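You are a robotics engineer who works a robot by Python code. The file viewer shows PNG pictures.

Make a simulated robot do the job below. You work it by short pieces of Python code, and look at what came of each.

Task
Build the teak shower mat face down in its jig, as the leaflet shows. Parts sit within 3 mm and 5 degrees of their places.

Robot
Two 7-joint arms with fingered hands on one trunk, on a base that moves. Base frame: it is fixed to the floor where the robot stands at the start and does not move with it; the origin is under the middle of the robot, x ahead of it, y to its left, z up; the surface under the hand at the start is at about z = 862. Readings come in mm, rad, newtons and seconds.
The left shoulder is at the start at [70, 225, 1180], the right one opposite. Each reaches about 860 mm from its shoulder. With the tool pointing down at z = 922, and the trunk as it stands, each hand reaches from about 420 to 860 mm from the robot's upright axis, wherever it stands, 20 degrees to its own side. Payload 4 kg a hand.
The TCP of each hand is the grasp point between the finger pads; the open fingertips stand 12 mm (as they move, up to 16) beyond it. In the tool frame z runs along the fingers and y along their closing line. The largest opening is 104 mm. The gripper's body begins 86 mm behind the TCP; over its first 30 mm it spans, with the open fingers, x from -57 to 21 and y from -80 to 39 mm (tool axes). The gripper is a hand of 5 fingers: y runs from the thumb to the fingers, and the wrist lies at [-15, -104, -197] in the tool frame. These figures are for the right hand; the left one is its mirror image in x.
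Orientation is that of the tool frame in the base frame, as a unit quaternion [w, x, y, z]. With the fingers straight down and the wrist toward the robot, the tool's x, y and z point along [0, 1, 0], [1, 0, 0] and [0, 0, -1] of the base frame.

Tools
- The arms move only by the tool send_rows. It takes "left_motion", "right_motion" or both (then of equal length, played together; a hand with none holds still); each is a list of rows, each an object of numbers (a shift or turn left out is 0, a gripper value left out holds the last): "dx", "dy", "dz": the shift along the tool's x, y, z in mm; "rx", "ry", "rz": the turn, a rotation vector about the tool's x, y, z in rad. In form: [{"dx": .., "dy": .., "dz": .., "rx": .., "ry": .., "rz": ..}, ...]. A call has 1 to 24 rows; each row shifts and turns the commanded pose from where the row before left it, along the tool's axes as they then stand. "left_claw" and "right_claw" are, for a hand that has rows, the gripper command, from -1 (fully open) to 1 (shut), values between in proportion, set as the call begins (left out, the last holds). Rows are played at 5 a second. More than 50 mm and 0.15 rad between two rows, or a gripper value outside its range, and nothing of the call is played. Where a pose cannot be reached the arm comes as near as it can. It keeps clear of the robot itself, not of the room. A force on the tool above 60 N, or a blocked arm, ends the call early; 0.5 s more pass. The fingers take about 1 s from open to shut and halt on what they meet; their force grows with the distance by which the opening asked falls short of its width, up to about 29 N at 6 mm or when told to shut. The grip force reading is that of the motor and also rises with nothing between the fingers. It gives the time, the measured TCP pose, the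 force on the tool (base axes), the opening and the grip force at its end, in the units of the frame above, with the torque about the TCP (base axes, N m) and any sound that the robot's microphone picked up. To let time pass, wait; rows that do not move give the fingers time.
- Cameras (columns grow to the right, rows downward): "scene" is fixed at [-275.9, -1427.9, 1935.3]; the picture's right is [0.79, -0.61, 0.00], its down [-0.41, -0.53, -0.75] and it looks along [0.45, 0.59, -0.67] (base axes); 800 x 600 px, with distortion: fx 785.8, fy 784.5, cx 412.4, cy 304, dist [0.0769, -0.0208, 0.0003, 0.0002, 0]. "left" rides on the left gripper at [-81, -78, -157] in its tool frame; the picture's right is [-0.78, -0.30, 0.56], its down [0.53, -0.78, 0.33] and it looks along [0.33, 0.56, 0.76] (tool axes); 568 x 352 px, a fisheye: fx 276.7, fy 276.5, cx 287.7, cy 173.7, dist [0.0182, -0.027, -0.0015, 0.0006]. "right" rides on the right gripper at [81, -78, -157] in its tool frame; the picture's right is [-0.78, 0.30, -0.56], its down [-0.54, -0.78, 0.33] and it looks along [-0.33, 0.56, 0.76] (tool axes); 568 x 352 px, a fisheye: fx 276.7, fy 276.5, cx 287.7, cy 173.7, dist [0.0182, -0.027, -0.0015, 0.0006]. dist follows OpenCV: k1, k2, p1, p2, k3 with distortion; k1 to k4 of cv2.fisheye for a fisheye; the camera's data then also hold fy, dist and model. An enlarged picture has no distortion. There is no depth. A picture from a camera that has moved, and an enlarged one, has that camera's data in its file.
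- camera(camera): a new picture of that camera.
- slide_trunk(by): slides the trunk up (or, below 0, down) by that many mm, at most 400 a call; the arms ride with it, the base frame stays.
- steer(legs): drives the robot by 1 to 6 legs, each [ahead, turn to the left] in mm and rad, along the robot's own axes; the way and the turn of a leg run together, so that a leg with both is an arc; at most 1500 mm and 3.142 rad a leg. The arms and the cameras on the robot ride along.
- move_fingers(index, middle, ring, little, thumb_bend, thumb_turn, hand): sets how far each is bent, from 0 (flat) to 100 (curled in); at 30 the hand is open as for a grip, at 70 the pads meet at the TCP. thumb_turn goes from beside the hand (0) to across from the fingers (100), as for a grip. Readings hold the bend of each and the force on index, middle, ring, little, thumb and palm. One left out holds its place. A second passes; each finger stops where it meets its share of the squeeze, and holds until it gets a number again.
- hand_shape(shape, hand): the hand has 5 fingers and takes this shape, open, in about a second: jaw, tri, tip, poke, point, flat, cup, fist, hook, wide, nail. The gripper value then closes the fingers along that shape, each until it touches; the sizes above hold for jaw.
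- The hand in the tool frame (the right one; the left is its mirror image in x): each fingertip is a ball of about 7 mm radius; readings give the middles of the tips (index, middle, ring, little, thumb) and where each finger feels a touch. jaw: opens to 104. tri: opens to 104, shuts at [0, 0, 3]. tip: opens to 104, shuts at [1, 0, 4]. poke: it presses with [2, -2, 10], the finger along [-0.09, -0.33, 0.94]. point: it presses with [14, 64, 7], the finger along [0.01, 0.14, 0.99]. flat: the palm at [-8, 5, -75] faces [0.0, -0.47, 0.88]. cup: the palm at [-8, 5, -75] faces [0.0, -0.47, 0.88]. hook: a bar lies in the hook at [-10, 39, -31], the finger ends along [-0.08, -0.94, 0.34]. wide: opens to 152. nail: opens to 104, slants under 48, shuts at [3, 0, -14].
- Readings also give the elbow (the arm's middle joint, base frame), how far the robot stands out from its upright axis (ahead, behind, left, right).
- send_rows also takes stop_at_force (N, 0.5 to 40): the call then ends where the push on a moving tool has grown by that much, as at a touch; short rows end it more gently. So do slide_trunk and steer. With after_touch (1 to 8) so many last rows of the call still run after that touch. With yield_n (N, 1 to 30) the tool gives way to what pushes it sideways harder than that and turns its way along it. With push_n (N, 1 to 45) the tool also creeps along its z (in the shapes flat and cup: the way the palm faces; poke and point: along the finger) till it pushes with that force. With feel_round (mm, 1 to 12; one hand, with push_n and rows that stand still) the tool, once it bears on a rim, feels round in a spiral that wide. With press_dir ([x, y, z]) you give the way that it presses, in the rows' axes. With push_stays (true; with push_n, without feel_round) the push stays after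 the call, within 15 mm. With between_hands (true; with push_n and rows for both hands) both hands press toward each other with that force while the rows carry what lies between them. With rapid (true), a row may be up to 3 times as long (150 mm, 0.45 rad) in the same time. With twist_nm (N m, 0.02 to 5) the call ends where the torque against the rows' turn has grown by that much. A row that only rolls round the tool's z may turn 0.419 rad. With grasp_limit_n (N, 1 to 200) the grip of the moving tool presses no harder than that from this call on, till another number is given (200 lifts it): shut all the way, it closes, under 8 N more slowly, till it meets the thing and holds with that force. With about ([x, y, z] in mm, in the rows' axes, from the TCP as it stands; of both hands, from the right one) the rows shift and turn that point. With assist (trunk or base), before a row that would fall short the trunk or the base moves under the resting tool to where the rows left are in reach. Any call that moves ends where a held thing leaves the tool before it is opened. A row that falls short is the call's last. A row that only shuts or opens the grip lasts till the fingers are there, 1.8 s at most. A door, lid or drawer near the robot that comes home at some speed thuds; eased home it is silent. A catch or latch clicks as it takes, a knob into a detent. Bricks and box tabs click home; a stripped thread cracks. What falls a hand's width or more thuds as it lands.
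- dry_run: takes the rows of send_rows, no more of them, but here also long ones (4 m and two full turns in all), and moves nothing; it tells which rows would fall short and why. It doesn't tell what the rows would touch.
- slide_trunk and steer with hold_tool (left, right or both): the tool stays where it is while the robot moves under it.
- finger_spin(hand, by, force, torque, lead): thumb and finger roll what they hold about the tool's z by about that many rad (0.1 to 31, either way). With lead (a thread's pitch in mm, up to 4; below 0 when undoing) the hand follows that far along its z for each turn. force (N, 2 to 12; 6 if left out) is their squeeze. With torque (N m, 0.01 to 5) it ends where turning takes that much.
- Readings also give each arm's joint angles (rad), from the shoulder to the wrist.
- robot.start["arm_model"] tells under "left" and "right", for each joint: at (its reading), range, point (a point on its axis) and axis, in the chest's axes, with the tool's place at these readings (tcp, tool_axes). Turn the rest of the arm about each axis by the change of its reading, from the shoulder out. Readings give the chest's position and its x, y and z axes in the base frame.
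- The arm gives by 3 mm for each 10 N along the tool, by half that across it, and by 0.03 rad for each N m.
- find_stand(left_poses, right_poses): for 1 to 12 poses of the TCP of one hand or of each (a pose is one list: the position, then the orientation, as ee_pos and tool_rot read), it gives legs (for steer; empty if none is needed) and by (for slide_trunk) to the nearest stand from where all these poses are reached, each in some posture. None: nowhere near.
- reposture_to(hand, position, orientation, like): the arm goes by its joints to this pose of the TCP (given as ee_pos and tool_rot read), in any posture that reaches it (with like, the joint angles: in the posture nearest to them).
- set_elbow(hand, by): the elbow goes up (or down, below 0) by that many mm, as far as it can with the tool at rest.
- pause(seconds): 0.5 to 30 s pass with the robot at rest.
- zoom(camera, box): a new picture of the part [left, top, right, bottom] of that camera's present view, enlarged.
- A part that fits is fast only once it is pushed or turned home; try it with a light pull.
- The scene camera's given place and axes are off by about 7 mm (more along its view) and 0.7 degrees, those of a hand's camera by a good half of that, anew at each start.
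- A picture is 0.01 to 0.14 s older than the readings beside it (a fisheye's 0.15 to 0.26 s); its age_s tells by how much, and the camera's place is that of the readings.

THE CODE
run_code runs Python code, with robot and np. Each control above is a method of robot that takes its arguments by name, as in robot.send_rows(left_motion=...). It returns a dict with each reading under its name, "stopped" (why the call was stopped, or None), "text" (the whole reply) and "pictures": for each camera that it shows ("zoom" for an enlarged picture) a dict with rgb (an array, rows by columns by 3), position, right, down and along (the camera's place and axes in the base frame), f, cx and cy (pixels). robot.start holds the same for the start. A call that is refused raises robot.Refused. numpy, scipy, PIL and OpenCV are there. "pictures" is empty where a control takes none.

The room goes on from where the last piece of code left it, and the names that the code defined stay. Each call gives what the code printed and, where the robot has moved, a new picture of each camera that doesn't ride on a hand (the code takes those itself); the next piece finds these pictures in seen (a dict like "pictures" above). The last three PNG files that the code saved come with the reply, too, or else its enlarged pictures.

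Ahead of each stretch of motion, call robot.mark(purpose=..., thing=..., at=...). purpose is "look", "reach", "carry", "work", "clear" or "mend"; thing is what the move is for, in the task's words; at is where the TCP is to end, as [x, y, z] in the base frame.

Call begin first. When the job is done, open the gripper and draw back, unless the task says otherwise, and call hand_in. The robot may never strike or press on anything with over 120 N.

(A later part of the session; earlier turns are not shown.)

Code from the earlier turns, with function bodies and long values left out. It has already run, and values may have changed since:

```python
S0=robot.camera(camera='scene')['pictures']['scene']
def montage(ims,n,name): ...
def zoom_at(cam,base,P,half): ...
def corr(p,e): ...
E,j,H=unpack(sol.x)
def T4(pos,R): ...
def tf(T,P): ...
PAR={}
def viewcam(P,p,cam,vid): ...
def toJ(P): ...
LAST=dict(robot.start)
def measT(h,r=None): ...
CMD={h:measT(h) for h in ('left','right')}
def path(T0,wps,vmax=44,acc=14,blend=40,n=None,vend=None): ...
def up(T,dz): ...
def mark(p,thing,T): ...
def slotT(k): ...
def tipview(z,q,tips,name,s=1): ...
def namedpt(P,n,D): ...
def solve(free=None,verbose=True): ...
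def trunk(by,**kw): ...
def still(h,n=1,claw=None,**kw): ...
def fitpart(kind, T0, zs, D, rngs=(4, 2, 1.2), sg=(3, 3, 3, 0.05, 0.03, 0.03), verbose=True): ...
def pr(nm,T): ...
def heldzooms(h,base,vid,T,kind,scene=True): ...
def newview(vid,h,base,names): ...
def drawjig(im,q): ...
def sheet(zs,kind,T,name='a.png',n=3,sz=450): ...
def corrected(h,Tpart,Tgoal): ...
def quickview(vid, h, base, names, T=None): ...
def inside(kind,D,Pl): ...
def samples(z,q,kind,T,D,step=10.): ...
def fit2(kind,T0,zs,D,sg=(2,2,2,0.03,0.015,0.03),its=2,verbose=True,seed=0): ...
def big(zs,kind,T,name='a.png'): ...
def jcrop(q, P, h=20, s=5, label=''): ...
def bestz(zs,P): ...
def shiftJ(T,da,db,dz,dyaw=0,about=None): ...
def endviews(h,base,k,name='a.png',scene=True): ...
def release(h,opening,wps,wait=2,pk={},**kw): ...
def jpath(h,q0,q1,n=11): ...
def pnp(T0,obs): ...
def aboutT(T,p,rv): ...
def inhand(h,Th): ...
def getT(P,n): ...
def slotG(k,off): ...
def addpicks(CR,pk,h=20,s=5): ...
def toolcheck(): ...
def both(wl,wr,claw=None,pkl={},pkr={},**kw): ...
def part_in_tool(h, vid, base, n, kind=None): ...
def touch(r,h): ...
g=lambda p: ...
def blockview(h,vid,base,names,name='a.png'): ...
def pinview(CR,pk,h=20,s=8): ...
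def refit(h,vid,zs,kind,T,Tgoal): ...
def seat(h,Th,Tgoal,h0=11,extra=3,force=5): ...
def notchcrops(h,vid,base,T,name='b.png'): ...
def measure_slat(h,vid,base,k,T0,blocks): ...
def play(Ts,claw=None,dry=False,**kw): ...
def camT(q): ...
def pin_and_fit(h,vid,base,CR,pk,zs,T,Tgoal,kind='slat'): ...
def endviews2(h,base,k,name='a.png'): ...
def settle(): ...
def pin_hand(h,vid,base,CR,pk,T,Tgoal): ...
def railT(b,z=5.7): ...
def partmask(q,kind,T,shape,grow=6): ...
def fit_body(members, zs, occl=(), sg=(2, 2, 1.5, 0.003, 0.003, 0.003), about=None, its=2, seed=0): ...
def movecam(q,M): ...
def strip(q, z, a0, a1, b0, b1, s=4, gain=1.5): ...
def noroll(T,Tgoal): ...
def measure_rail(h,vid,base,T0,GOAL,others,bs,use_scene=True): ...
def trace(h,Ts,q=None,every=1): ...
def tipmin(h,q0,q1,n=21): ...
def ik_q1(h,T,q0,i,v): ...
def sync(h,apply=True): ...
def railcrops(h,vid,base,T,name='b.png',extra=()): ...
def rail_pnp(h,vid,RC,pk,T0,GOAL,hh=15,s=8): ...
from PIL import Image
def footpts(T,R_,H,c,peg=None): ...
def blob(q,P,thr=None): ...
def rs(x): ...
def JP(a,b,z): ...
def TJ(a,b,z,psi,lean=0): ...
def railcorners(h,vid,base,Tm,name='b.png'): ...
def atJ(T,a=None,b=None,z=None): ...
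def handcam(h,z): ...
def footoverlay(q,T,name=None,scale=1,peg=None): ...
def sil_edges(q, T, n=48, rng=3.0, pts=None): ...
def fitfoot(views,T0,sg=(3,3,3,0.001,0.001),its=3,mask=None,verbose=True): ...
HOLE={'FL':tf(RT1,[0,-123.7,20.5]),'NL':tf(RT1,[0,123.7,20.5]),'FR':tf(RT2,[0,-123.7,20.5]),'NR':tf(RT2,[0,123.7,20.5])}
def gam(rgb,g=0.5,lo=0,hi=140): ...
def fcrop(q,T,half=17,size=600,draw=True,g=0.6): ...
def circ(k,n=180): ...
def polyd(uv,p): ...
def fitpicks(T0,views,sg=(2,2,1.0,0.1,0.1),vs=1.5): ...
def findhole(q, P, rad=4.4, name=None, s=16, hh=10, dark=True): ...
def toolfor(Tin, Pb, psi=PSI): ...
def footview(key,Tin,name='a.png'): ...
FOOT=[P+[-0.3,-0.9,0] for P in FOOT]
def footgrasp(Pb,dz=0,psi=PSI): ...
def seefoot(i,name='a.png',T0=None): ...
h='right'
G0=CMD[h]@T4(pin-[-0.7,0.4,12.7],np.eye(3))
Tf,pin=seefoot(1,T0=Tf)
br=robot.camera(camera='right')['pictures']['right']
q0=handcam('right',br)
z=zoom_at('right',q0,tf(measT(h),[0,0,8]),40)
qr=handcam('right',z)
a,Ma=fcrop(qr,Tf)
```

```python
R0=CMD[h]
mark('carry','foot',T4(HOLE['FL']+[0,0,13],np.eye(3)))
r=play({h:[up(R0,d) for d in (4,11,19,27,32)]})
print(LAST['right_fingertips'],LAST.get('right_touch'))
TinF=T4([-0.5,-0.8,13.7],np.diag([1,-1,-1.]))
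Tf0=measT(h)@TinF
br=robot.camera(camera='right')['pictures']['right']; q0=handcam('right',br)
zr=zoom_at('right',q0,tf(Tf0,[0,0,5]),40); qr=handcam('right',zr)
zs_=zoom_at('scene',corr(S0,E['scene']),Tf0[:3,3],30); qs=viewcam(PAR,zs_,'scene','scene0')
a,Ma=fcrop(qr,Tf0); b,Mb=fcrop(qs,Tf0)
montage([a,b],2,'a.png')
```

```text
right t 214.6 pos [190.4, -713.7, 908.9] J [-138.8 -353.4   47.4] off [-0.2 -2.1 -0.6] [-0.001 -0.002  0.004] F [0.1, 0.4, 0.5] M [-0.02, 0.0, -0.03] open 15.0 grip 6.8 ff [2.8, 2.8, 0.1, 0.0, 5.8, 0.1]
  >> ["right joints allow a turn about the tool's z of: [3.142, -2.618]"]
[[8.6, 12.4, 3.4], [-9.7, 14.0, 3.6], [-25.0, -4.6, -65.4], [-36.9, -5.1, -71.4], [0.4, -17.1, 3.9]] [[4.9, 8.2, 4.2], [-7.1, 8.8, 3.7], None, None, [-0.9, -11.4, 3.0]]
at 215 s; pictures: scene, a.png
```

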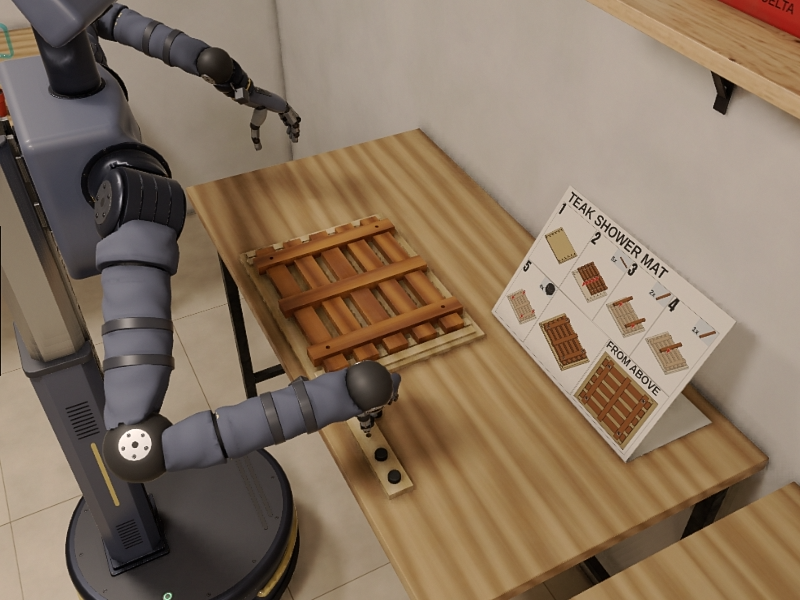

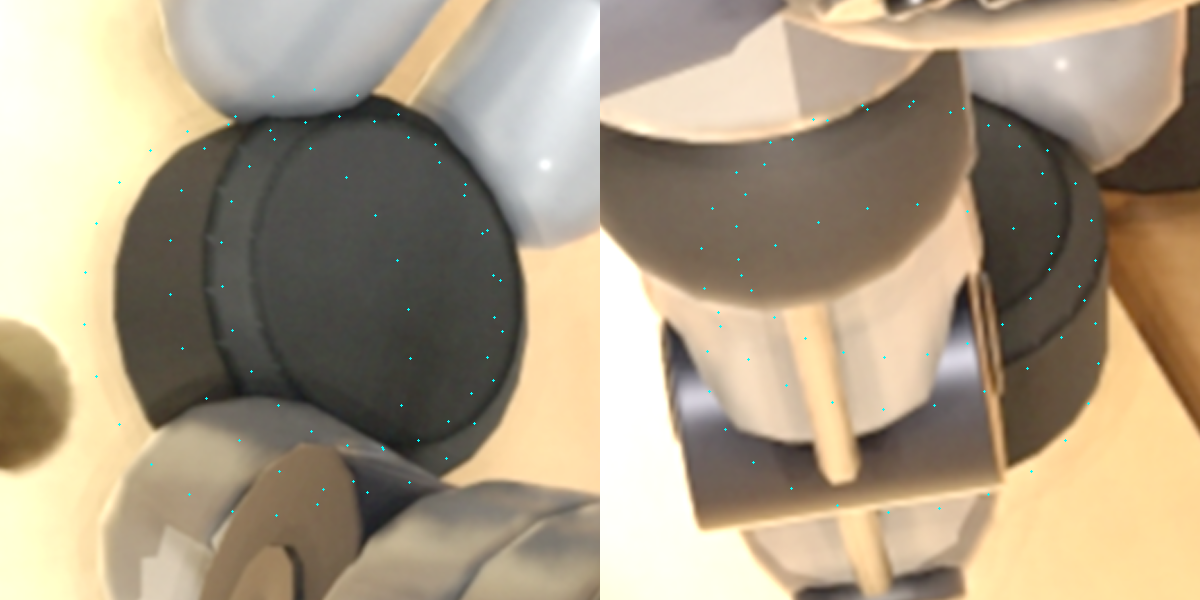

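```python
FR=10.9
pkr={0:[(114,300),(117,250),(133,195),(160,158),(200,130),(122,365),(145,415)],1:[(206,260),(210,205),(225,160),(210,320),(232,380)],2:[(252,260),(257,200),(285,145),(258,325),(285,380),(440,440),(480,412),(510,360)],'s':[(372,96),(410,107),(460,155),(505,220),(524,290),(522,370),(495,430),(450,470)]}
pks={0:[(410,466),(450,440),(487,400)],1:[(405,362),(440,343),(475,310),(497,270)],2:[(400,312),(440,280),(468,235),(468,190),(440,145)],'s':[(507,250),(507,340)]}
Tf1,x=fitpicks(Tf0,[(qr,Ma,pkr),(qs,Mb,pks)],sg=(2,2,0.4,0.1,0.1))
TinF=np.linalg.inv(measT(h))@Tf1; print(TinF)
zh=zoom_at('right',q0,FOOT[1],40); Q,im=findhole(handcam('right',zh),FOOT[1],4.8); print('holder hole in tool',(np.linalg.inv(measT(h))@np.r_[Q,1])[:3])
TH=toolfor(TinF,HOLE['FL']+[0,0,31])
R0=CMD[h]
Tr=path(R0,[atJ(R0,z=95),up(TH,25),TH],vmax=46,blend=45); Tr=Tr+[Tr[-1]]*2; print(len(Tr))
play({h:Tr},dry=True)
```

```text
x [-1.246 -0.703  0.305  0.008 -0.016 -0.357  0.809  0.191] sd [0.256 0.248 0.432 0.013 0.008] rms 0.16
[[ 1.    -0.    -0.016 -1.746]
 [ 0.    -1.     0.008 -0.097]
 [-0.016 -0.008 -1.    13.395]
 [ 0.     0.     0.     1.   ]]
hole r 4.9 score 0.30 shift [ 0.66 -1.69]
holder hole in tool [-1.969  0.798 45.904]
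20
every row is in reach
right fingertips at the last pose, as now bent (base frame): [[530.0, -245.0, 927.0], [544.0, -254.0, 928.0], [544.0, -278.0, 998.0], [552.0, -286.0, 1003.0], [518.0, -273.0, 928.0]]
at 215 s; pictures: scene, 995_zoom.png
```

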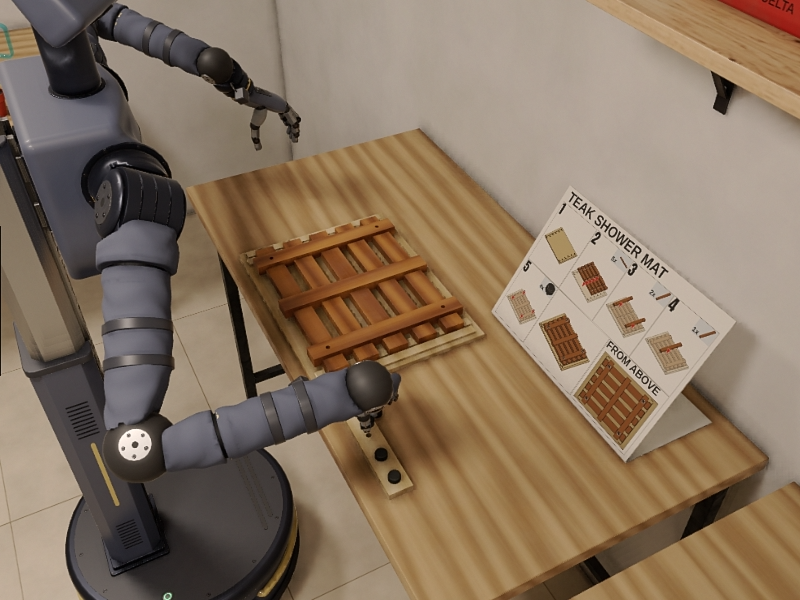

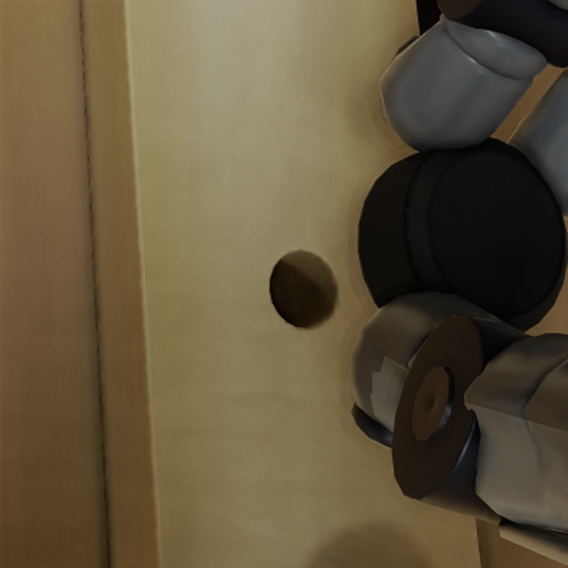

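```python
mark('carry','foot',toolfor(TinF,HOLE['FL']))
r=play({h:Tr})
print(LAST['right_fingertips'])
V=footview('FL',TinF)
```

```text
right t 218.7 pos [528.1, -258.9, 931.4] J [119.4 150.8  69.9] off [-2.   0.2 -1.4] [-0.001  0.003 -0.003] F [0.4, 0.2, 0.2] M [0.0, 0.01, 0.03] open 15.6 grip 7.7 ff [2.7, 4.6, 0.0, 0.0, 6.9, 0.0]
  >> ["right joints allow a turn about the tool's z of: [1.222, -1.222]"]
[[8.6, 12.4, 3.4], [-9.2, 14.0, 2.6], [-25.0, -4.6, -65.4], [-36.9, -5.1, -71.4], [0.4, -17.1, 3.9]]
hole r 4.4 score 0.28 shift [-0.38  1.12]
hole r 4.3 score 0.30 shift [0.09 0.28]
hole J [122.81  151.058  26.964] scene [123.278 150.214  26.964] foot J [121.112 149.764  56.541] axis [0.002 0.001 1.   ]
at 219 s; pictures: scene, a.png, b.png
```

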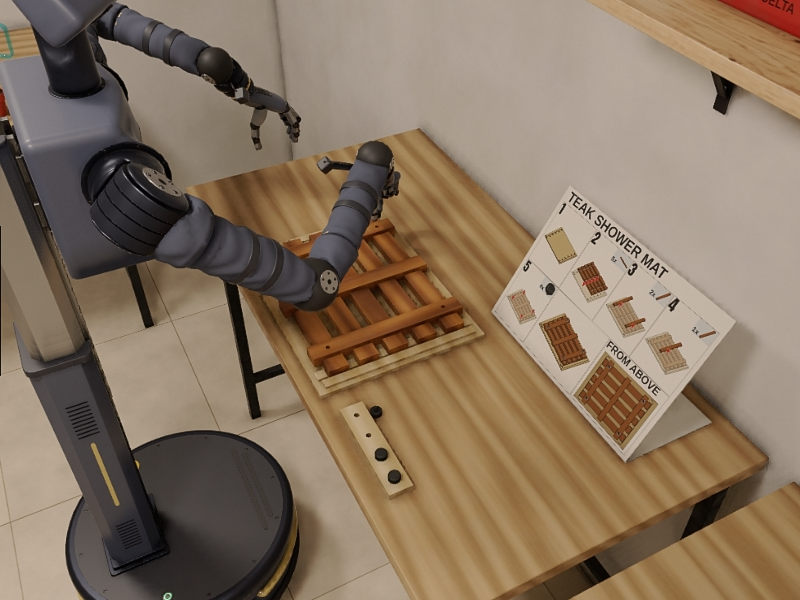

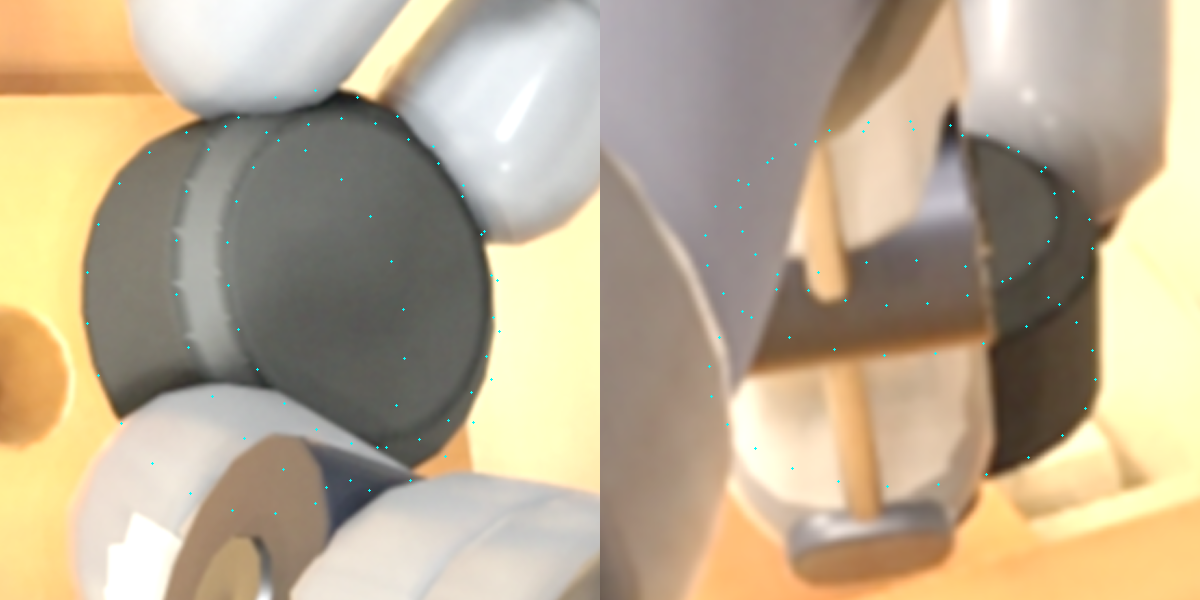

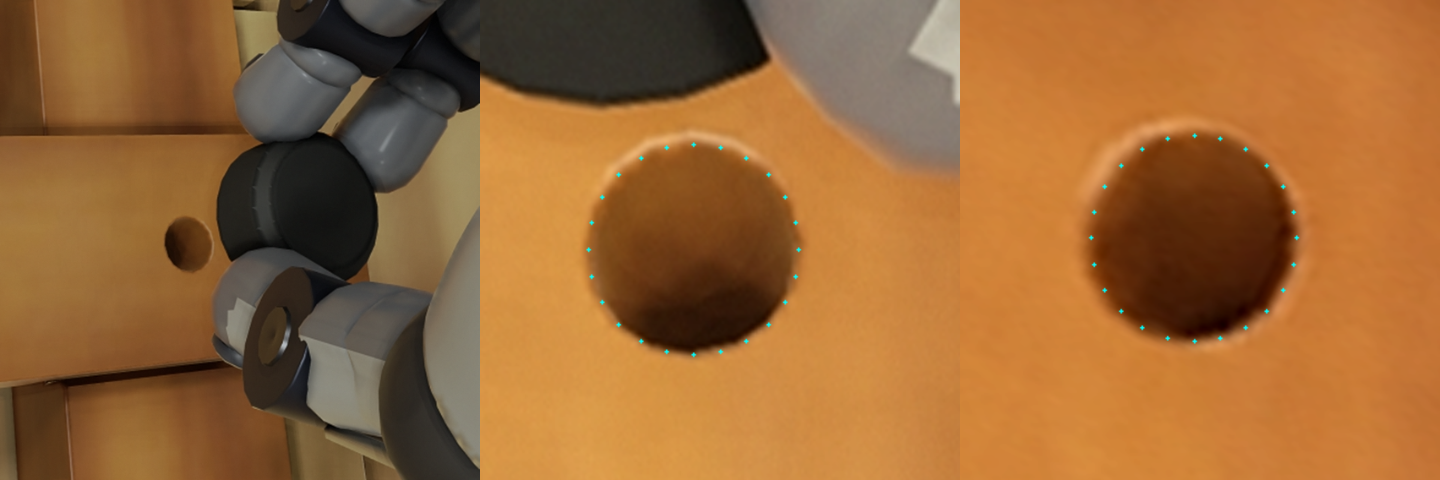

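```python
T1=shiftJ(CMD[h],2.0,1.0,0)
Ts=[up(T1,-d) for d in (5,10,15,19,23,27,30.5)]
r=play({h:Ts},stop_at_force=6)
print(toJ((measT(h)@TinF)[:3,3]),LAST['right_fingertips'],LAST.get('right_touch'))
br=robot.camera(camera='right')['pictures']['right']; q0=handcam('right',br)
zr=zoom_at('right',q0,HOLE['FL']+[0,0,5],40); qr=handcam('right',zr)
zs_=zoom_at('scene',corr(S0,E['scene']),HOLE['FL'],30); qs=viewcam(PAR,zs_,'scene','scene0')
montage([fcrop(qr,measT(h)@TinF,22)[0],fcrop(qs,T4(V['Qs'],np.eye(3)),22)[0]],2,'a.png')
```

```text
right t 220.4 pos [530.9, -258.8, 900.7] J [122.2 151.3  39.2] off [-1.4 -0.4 -1.6] [-0.     0.004 -0.003] F [-1.3, -0.6, 2.4] M [-0.06, 0.09, 0.0] open 15.7 grip 8.1 ff [2.6, 4.4, 0.0, 0.0, 8.6, 0.0]
  >> ["right joints allow a turn about the tool's z of: [1.047, -1.047]"]
[123.831 150.328  25.837] [[8.6, 12.4, 3.4], [-9.2, 14.0, 2.6], [-25.0, -4.6, -65.4], [-36.9, -5.1, -71.4], [-0.8, -17.1, 3.2]] [[5.3, 8.5, 3.9], [-7.5, 8.7, 3.5], None, None, [0.2, -14.5, 5.4]]
at 220 s; pictures: scene, a.png
```

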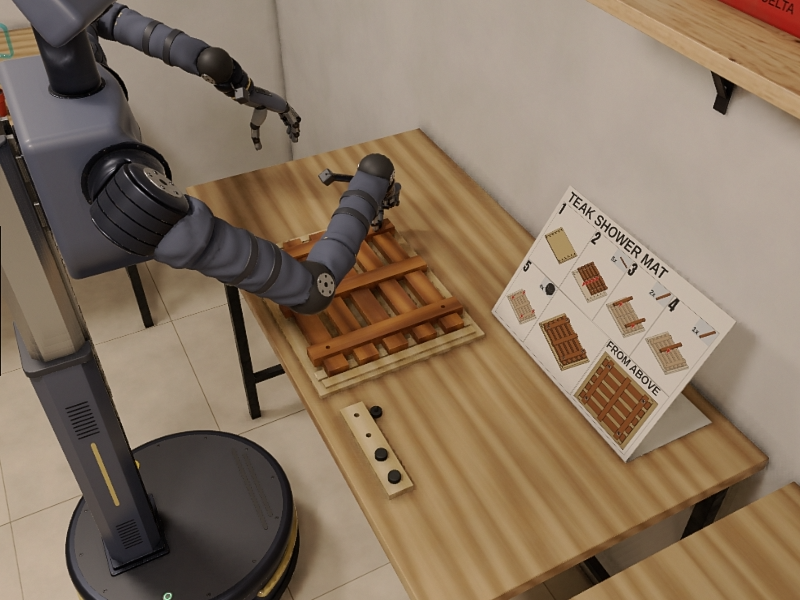

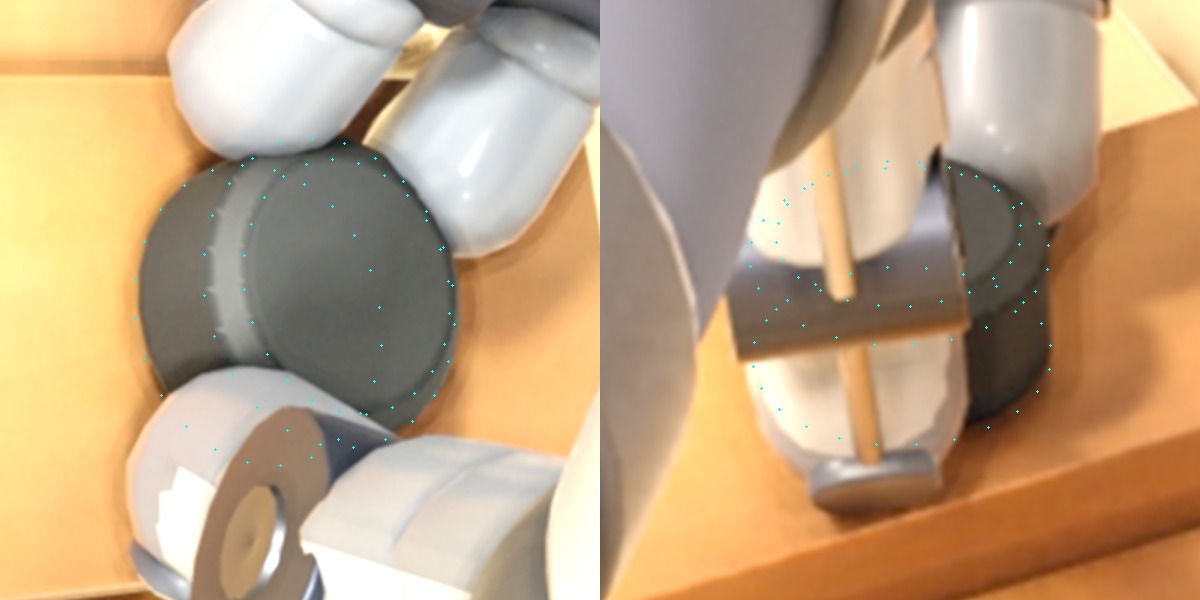

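```python
def thumb_over(h,Tin,T0):
    # rows from the held pose: wait for the fingers, rise, bring the thumb's end over the foot's middle
    sx=1 if h=='right' else -1
    Tt=up(T0@T4([Tin[0,3]-sx*1.5,Tin[1,3]+30.0,0],np.eye(3)),15.5)
    return [up(T0,0.3),up(T0,0.6)]+path(up(T0,0.6),[up(T0,17),up(Tt,1.5),Tt],n=5,blend=8),Tt
Ts,Tt=thumb_over(h,TinF,CMD[h])
for T in Ts: print(np.round(toJ(T[:3,3]),1))
mark('work','foot',up(Tt,-4))
r=play({h:Ts},{h:1-42/52})
print(LAST['right_fingertips'])
zs_=zoom_at('scene',corr(S0,E['scene']),HOLE['FL'],30); qs=viewcam(PAR,zs_,'scene','scene0')
br=robot.camera(camera='right')['pictures']['right']; q0=handcam('right',br)
zr=zoom_at('right',q0,HOLE['FL']+[0,0,5],40); qr=handcam('right',zr)
montage([fcrop(qr,T4(V['Q'],np.eye(3)),22)[0],fcrop(qs,T4(V['Qs'],np.eye(3)),22)[0]],2,'a.png')
print((np.linalg.inv(measT(h))@np.r_[V['Q']+[0,0,11],1])[:3])
```

```text
[123.5 151.9  41.1]
[123.5 151.9  41.4]
[123.5 151.9  45.1]
[124.2 152.9  54.9]
[133.4 165.5  58. ]
[139.9 174.4  58.1]
[141.2 176.2  56.6]
right t 223.0 pos [550.8, -237.9, 916.5] J [138.4 175.2  55. ] off [-3.  -0.5 -1.6] [-0.     0.004 -0.001] F [-0.6, -0.8, -0.3] M [-0.04, 0.01, -0.02] open 43.1 grip 0.2 ff [0.0, 0.0, 0.0, 0.0, 0.0, 0.1]
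  >> ["right joints allow a turn about the tool's z of: [1.047, -0.873]"]
[[9.3, 27.7, 3.2], [-9.1, 28.7, 3.6], [-24.9, -6.5, -54.7], [-36.3, -8.0, -62.3], [0.1, -28.9, 3.0]]
[  1.605 -28.783  16.888]
at 223 s; pictures: scene, a.png
```

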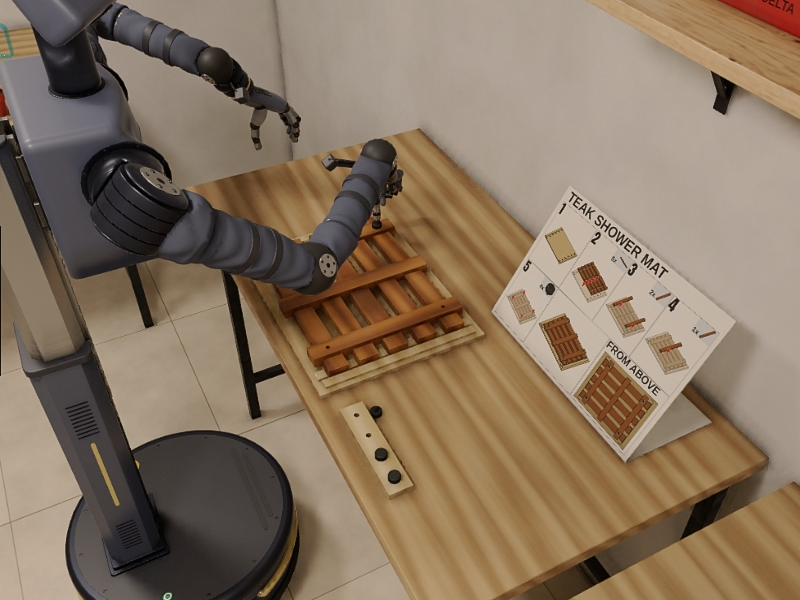

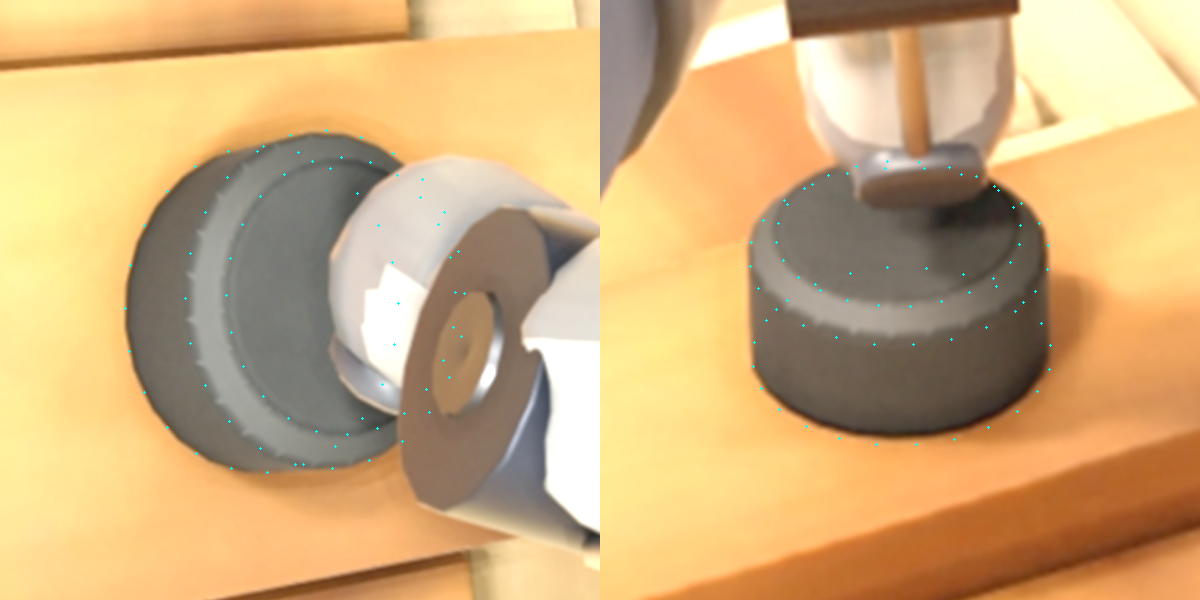

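```python
qs_before=qs
r=still(h,7,push_n=18)
print(LAST['right_fingertips'],LAST.get('right_touch')); print(r['text'][-300:])
zs_=zoom_at('scene',corr(S0,E['scene']),HOLE['FL'],30); qs=viewcam(PAR,zs_,'scene','scene0')
montage([fcrop(qs_before,T4(V['Qs'],np.eye(3)),22)[0],fcrop(qs,T4(V['Qs'],np.eye(3)),22)[0]],2,'a.png')
```

```text
right t 224.5 pos [552.3, -235.2, 913.6] J [139.4 178.1  52.1] off [-1.5  2.2 -4.5] [-0.007  0.005 -0.001] F [-0.9, -1.7, 19.0] M [-0.48, 0.45, 0.0] open 43.6 grip 0.2 ff [0.0, 0.1, 0.0, 0.0, 18.9, 0.0]
  >> ["right joints allow a turn about the tool's z of: [0.873, -0.873]", 'heard: snap']
[[9.3, 27.7, 3.2], [-9.1, 28.7, 3.6], [-24.9, -6.5, -54.7], [-36.3, -8.0, -62.3], [-1.1, -29.6, 2.4]] [None, None, None, None, [3.2, -33.9, 12.1]]
ol's z of: [0.873, -0.873]
trunk travel left (down, up): [-777.0, 163.0]
robot x, y, heading: [-45.8, -240.0, -0.175]
stands out: [654.0, 270.0, 622.0, 308.0]
chest position: [-48.2, -234.0, 1282.8]
chest axes: [[0.9846, -0.1747, 0.0021], [0.1747, 0.9846, 0.0002], [-0.0021, 0.0001, 1.0]]
heard: snap
at 225 s; pictures: scene, a.png
```

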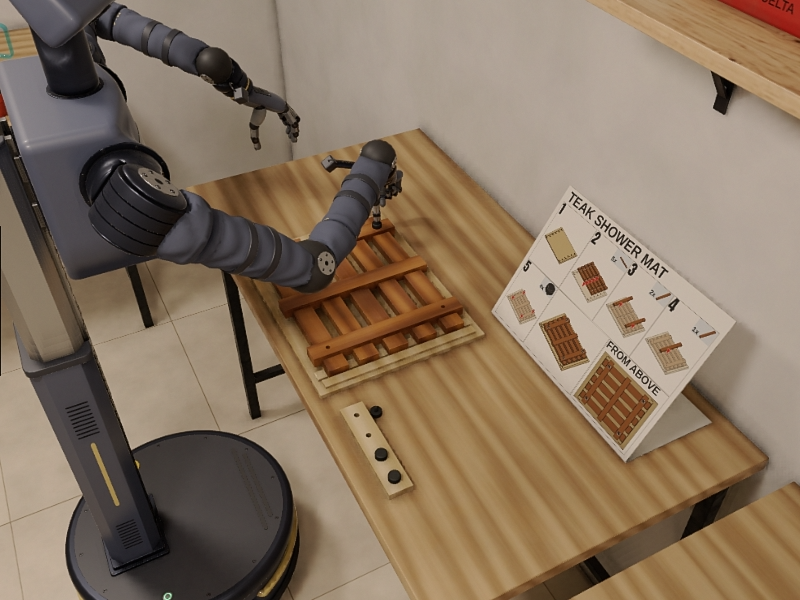

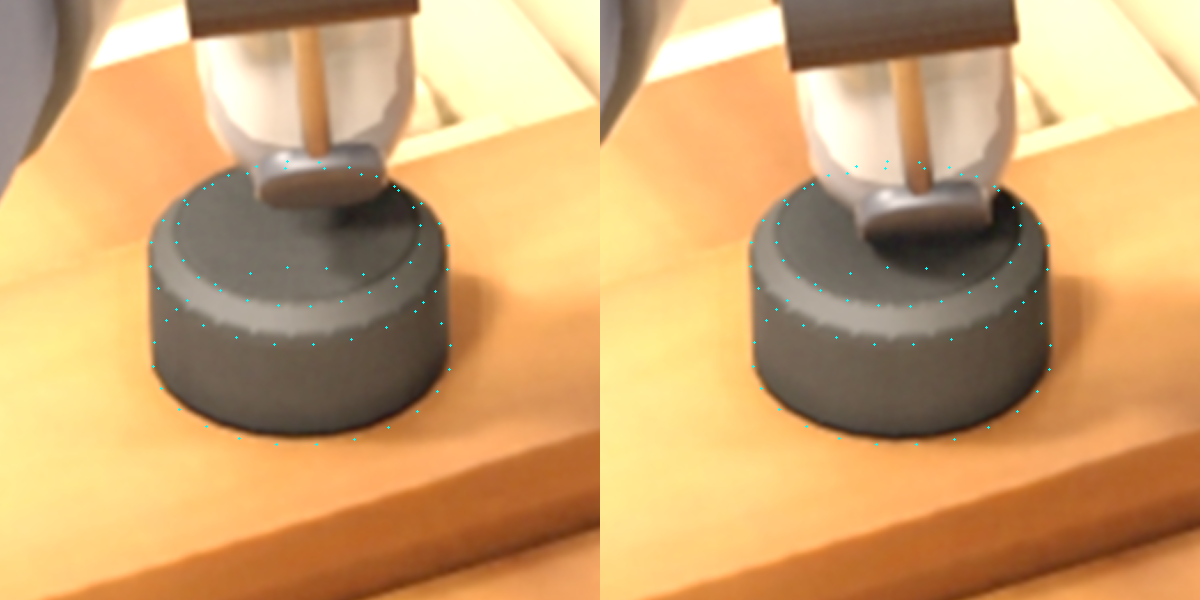

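```python
z=robot.zoom(camera='scene',box=[560,240,720,360])['pictures']['zoom']; Image.fromarray(z['rgb']).save('a.png')
z=robot.zoom(camera='scene',box=[595,285,715,375])['pictures']['zoom']; Image.fromarray(z['rgb']).save('b.png')
z=robot.zoom(camera='scene',box=[520,310,700,445])['pictures']['zoom']; Image.fromarray(z['rgb']).save('c.png')
```

```text
at 225 s; pictures: a.png, b.png, c.png
```

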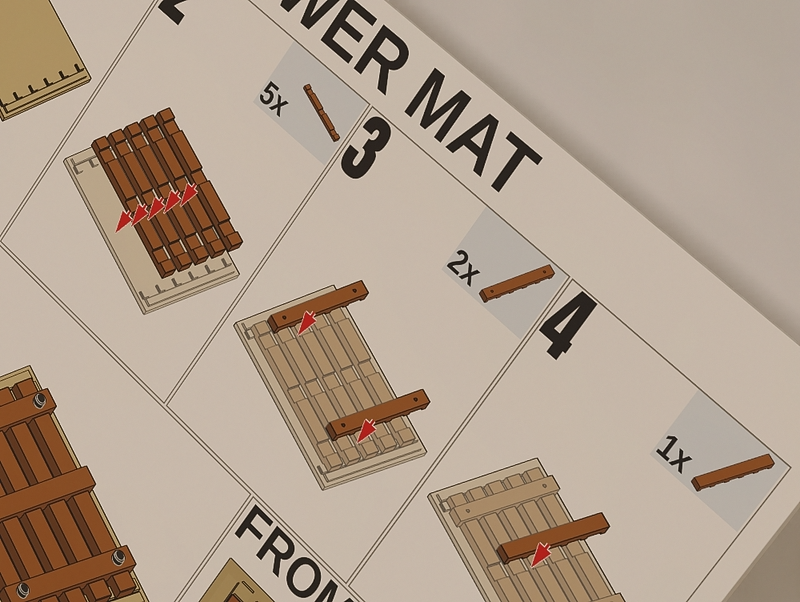

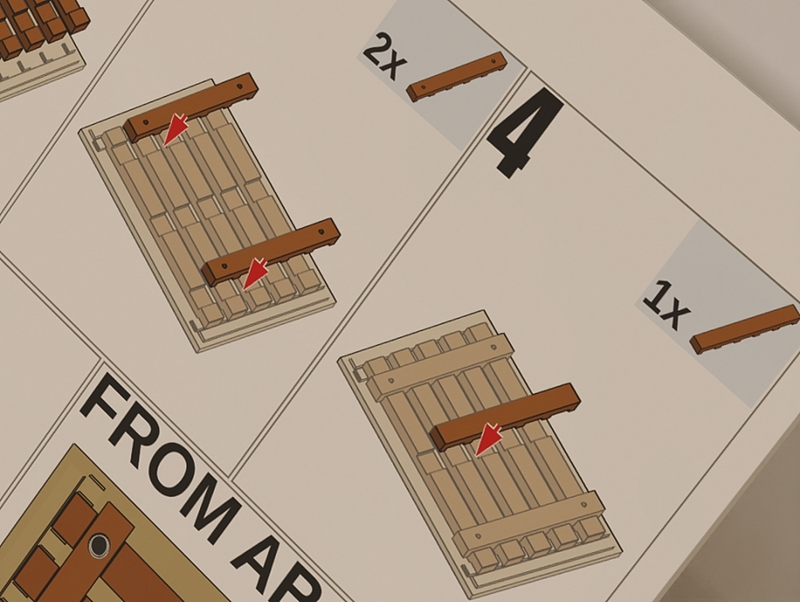

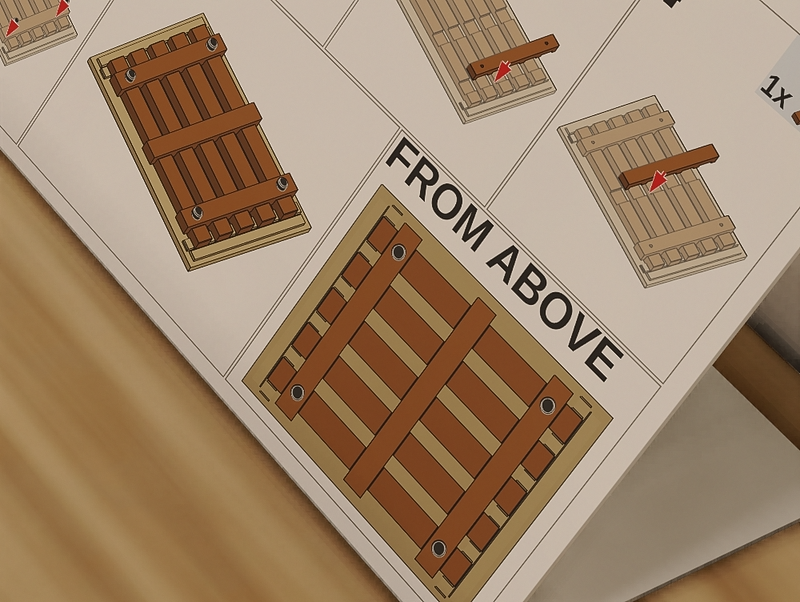

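```python
Tseat=up(T1,-30.5)   # commanded pose at which the foot was set
CMD[h]=up(CMD[h],-9); sync(h); print(toJ(CMD[h][:3,3]))
mark('reach','foot',Tseat)
Tg=shiftJ(Tseat,0.3,-0.3,0.8)
Ts=path(CMD[h],[atJ(CMD[h],z=58),atJ(Tg,z=58),Tg],n=7,blend=8)
r=play({h:Ts})
r=still(h,1,claw=1)
r=still(h,5)
print(LAST['right_fingertips'],LAST.get('right_touch'))
def szoom(P,half=40):
    z=zoom_at('scene',corr(S0,E['scene']),P,half); return viewcam(PAR,z,'scene','scene0')
qA=szoom(JP(135,150,15),30); F0=np.array(r['right_contact_force'])
```

```text
sync right [-1.753 -0.289 -8.485]
[139.557 175.611  39.128]
right t 226.4 pos [532.7, -259.0, 903.5] J [124.  151.4  42. ] off [ 0.2 -0.2  0.4] [ 0.002  0.006 -0.001] F [-0.3, -0.5, 0.3] M [0.04, -0.01, 0.01] open 42.2 grip 0.1 ff [0.0, 0.0, 0.0, 0.1, 0.0, 0.1]
  >> ["right joints allow a turn about the tool's z of: [1.222, -1.047]"]
right t 228.1 pos [532.8, -257.6, 905.3] J [123.9 152.8  43.8] off [0.3 1.2 2.2] [ 0.002  0.004 -0.003] F [1.0, 1.2, 1.7] M [0.0, -0.01, 0.0] open 16.3 grip 4.9 ff [0.0, 1.8, 0.1, 0.0, 0.4, 0.0]
  >> ["right joints allow a turn about the tool's z of: [1.222, -1.047]"]
right t 229.2 pos [531.6, -258.8, 906.4] J [122.9 151.4  44.9] off [-0.9 -0.   3.3] [ 0.002  0.004 -0.003] F [0.3, 0.0, 2.7] M [0.0, 0.01, -0.02] open 11.9 grip 5.1 ff [2.8, 1.8, 0.0, 0.0, 4.0, 0.0]
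  >> ["right joints allow a turn about the tool's z of: [1.222, -1.047]"]
[[8.6, 10.1, 3.3], [-9.5, 10.8, 4.6], [-24.5, -6.7, -61.3], [-35.9, -7.3, -68.5], [0.2, -17.9, 3.3]] [[5.4, 6.8, 5.3], [-6.9, 7.2, 7.1], None, None, [0.1, -13.0, 6.1]]
at 229 s; pictures: scene, 1023_zoom.png
```

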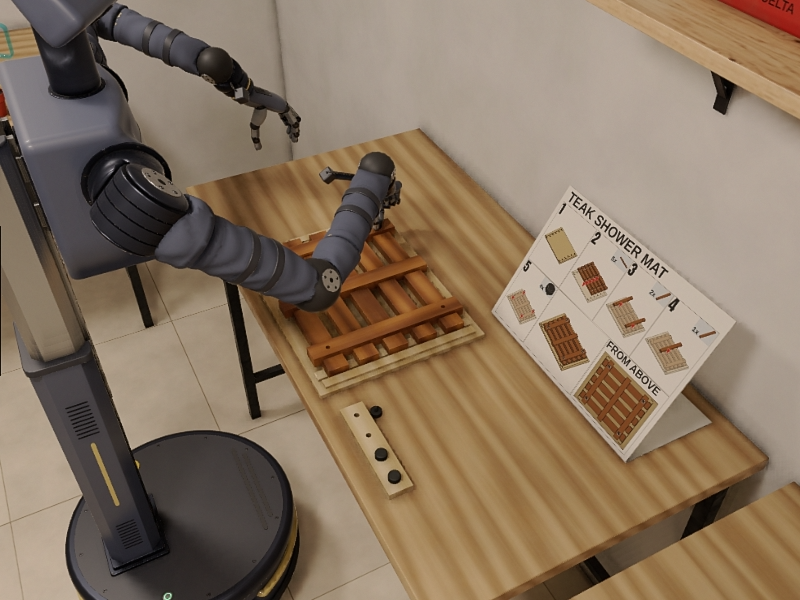

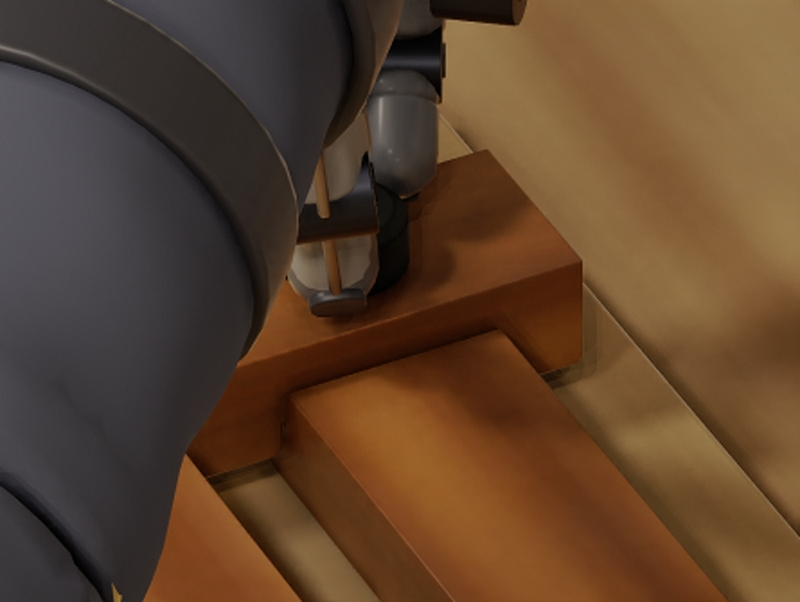

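```python
T=CMD[h]
r=play({h:[T,shiftJ(T,-0.4,-0.8,-1.5),shiftJ(T,-0.4,-0.8,-3.0)]},{h:1-30/52},stop_at_force=4)
print(LAST['right_fingertips'],LAST.get('right_touch'))
br=robot.camera(camera='right')['pictures']['right']; q0=handcam('right',br)
zr=zoom_at('right',q0,HOLE['FL']+[0,0,5],40); qr=handcam('right',zr)
Tf=fitfoot([qr],T4(V['Q'],np.eye(3)),sg=(2,2,0.01,0.001,0.001)); print((np.linalg.inv(measT(h))@Tf)[:3,3])
Image.fromarray(fcrop(qr,Tf,28)[0]).save('a.png')
```

```text
right t 231.8 pos [532.4, -259.5, 901.6] J [123.8 150.9  40.1] off [0.4 0.  1.5] [-0.001  0.003 -0.001] F [-0.3, -0.4, 1.1] M [0.02, -0.02, 0.03] open 29.4 grip 0.0 ff [0.0, 0.7, 0.0, 0.0, 0.0, 0.0]
  >> ["right joints allow a turn about the tool's z of: [1.222, -1.047]"]
[[8.8, 22.7, 3.4], [-9.0, 21.6, 3.2], [-25.3, -6.6, -56.4], [-37.2, -7.2, -62.0], [0.2, -22.9, 2.9]] [None, [-10.1, 19.4, 12.6], None, None, None]
foot fit [ 0.949 -0.588  0.     0.     0.   ] median res 0.03
[ 0.022 -0.252 13.144]
at 232 s; pictures: scene, a.png
```

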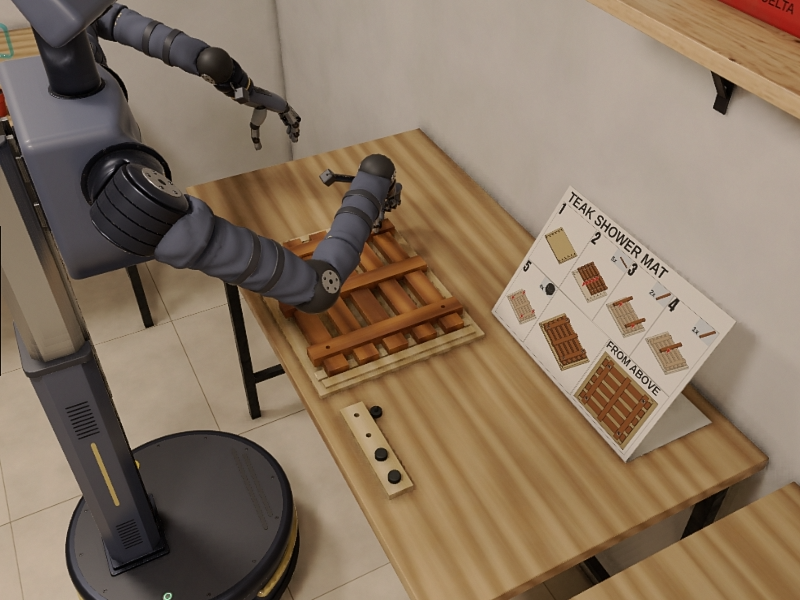

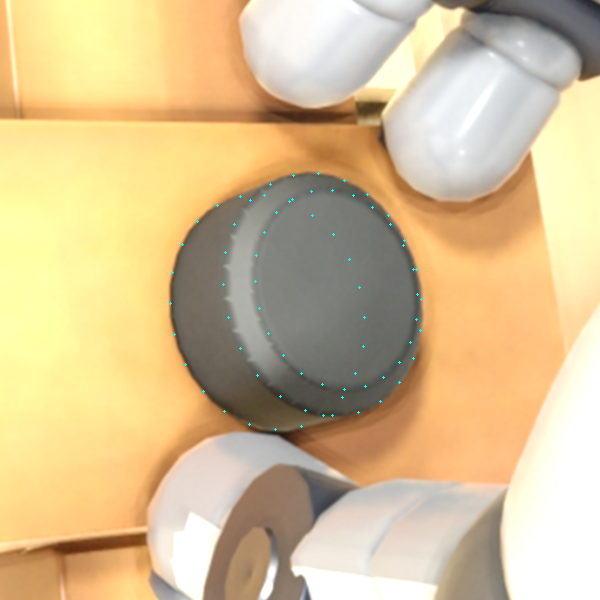

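```python
T=CMD[h]
mark('work','foot',up(T,2.5))
r=still(h,8,claw=1)
print(LAST['right_fingertips'],LAST.get('right_touch'))
qA=szoom(JP(135,150,15),30)
r=play({h:[up(T,1.5),up(T,3)]+[up(T,3)]*3})
print(LAST['right_fingertips'],LAST.get('right_touch'))
qB=szoom(JP(135,150,15),30)
A=qA['rgb'].astype(float); B=qB['rgb'].astype(float)
an=np.stack([A[...,0],B[...,0],B[...,0]],-1); Image.fromarray(np.clip(an*1.5,0,255).astype(np.uint8)).save('a.png')
Image.fromarray(np.clip(128+4*(B-A).sum(2)/3,0,255).astype(np.uint8)).save('b.png')
```

```text
right t 233.8 pos [531.8, -259.6, 901.9] J [123.2 150.7  40.4] off [-0.2 -0.1  1.8] [-0.001  0.003 -0.001] F [1.1, 0.3, 3.7] M [0.0, 0.0, 0.02] open 14.9 grip 8.2 ff [5.9, 3.5, 0.1, 0.0, 7.5, 0.0]
  >> ["right joints allow a turn about the tool's z of: [1.222, -1.047]", 'heard: pop']
[[8.2, 12.1, 3.6], [-9.3, 11.9, 3.0], [-24.1, -5.6, -60.9], [-36.6, -7.3, -67.9], [-0.5, -18.6, 2.6]] [[7.9, 8.9, 6.7], [-5.4, 7.5, 3.2], None, None, [1.2, -20.3, 10.1]]
right t 235.6 pos [532.6, -259.7, 904.0] J [124.  150.7  42.5] off [ 0.6 -0.2  0.9] [-0.001  0.003 -0.001] F [-0.5, 0.2, -0.7] M [0.01, 0.02, 0.01] open 14.9 grip 7.0 ff [4.3, 3.7, 0.0, 0.0, 7.1, 0.0]
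  >> ["right joints allow a turn about the tool's z of: [1.222, -1.047]"]
[[9.4, 11.4, 4.5], [-9.3, 11.9, 3.0], [-25.7, -5.5, -66.3], [-37.1, -6.3, -69.4], [-0.7, -18.3, 3.8]] [[5.9, 8.9, 3.8], [-6.7, 6.4, 2.5], None, None, [-1.3, -12.1, 2.7]]
at 236 s; pictures: scene, a.png, b.png
```

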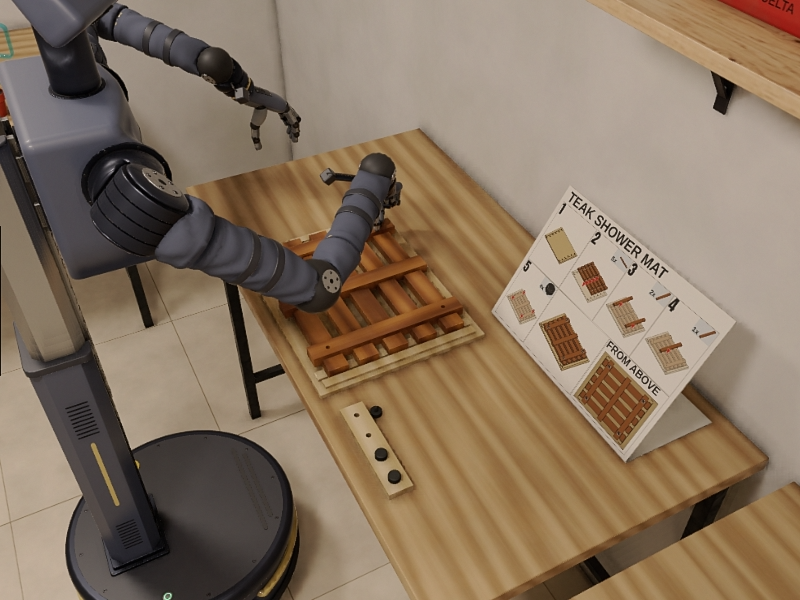

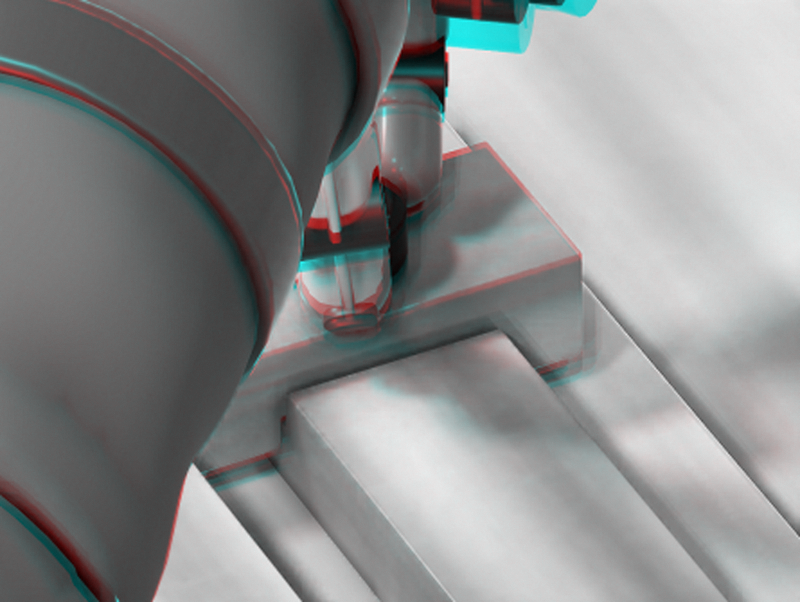

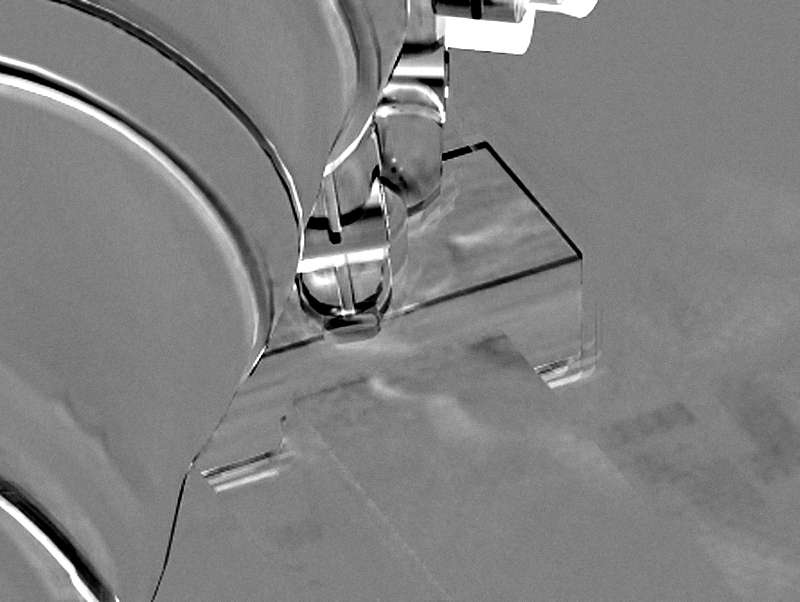

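```python
T=up(CMD[h],-2.3)
mark('mend','foot',T)
r=play({h:[T,T]})
Ts,Tt=thumb_over(h,T4([0,-0.3,13],np.eye(3)),CMD[h])
Ts=Ts[:-1]+[up(Tt,0.5)]
r=play({h:Ts},{h:1-42/52})
qC=szoom(JP(135,150,15),30)
r=still(h,7,push_n=18)
qD=szoom(JP(135,150,15),30)
print(LAST.get('right_touch'))
def diffim(a,b): return np.clip(128+4*(b['rgb'].astype(float)-a['rgb']).sum(2)/3,0,255).astype(np.uint8)
Image.fromarray(np.c_[diffim(qA,qC),diffim(qC,qD)]).save('a.png')
Image.fromarray(qD['rgb']).save('b.png')
```

```text
right t 236.0 pos [531.8, -259.6, 902.4] J [123.2 150.7  40.9] off [-0.2 -0.1  1.6] [-0.001  0.003 -0.001] F [-0.1, 0.2, 0.3] M [0.04, 0.02, -0.04] open 14.1 grip 5.4 ff [4.1, 2.4, 0.0, 0.0, 5.4, 0.1]
  >> ["right joints allow a turn about the tool's z of: [1.222, -1.047]"]
right t 238.8 pos [553.0, -237.9, 917.8] J [140.5 175.6  56.3] off [ 1.  -0.4  0.7] [0.004 0.003 0.001] F [0.0, -0.2, 0.4] M [0.0, -0.02, 0.02] open 41.4 grip 0.1 ff [0.0, 0.1, 0.1, 0.1, 0.0, 0.0]
  >> ["right joints allow a turn about the tool's z of: [1.047, -0.873]"]
right t 240.7 pos [551.9, -236.0, 911.7] J [139.1 177.3  50.2] off [-0.1  1.5 -5.4] [-0.007  0.005  0.001] F [-1.0, -2.2, 19.5] M [-0.48, 0.47, 0.01] open 42.6 grip 0.0 ff [0.1, 0.0, 0.1, 0.1, 19.4, 0.0]
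  >> ["right joints allow a turn about the tool's z of: [1.047, -0.873]", 'heard: snap']
[None, None, None, None, [2.6, -34.1, 10.9]]
at 241 s; pictures: scene, a.png, b.png
```

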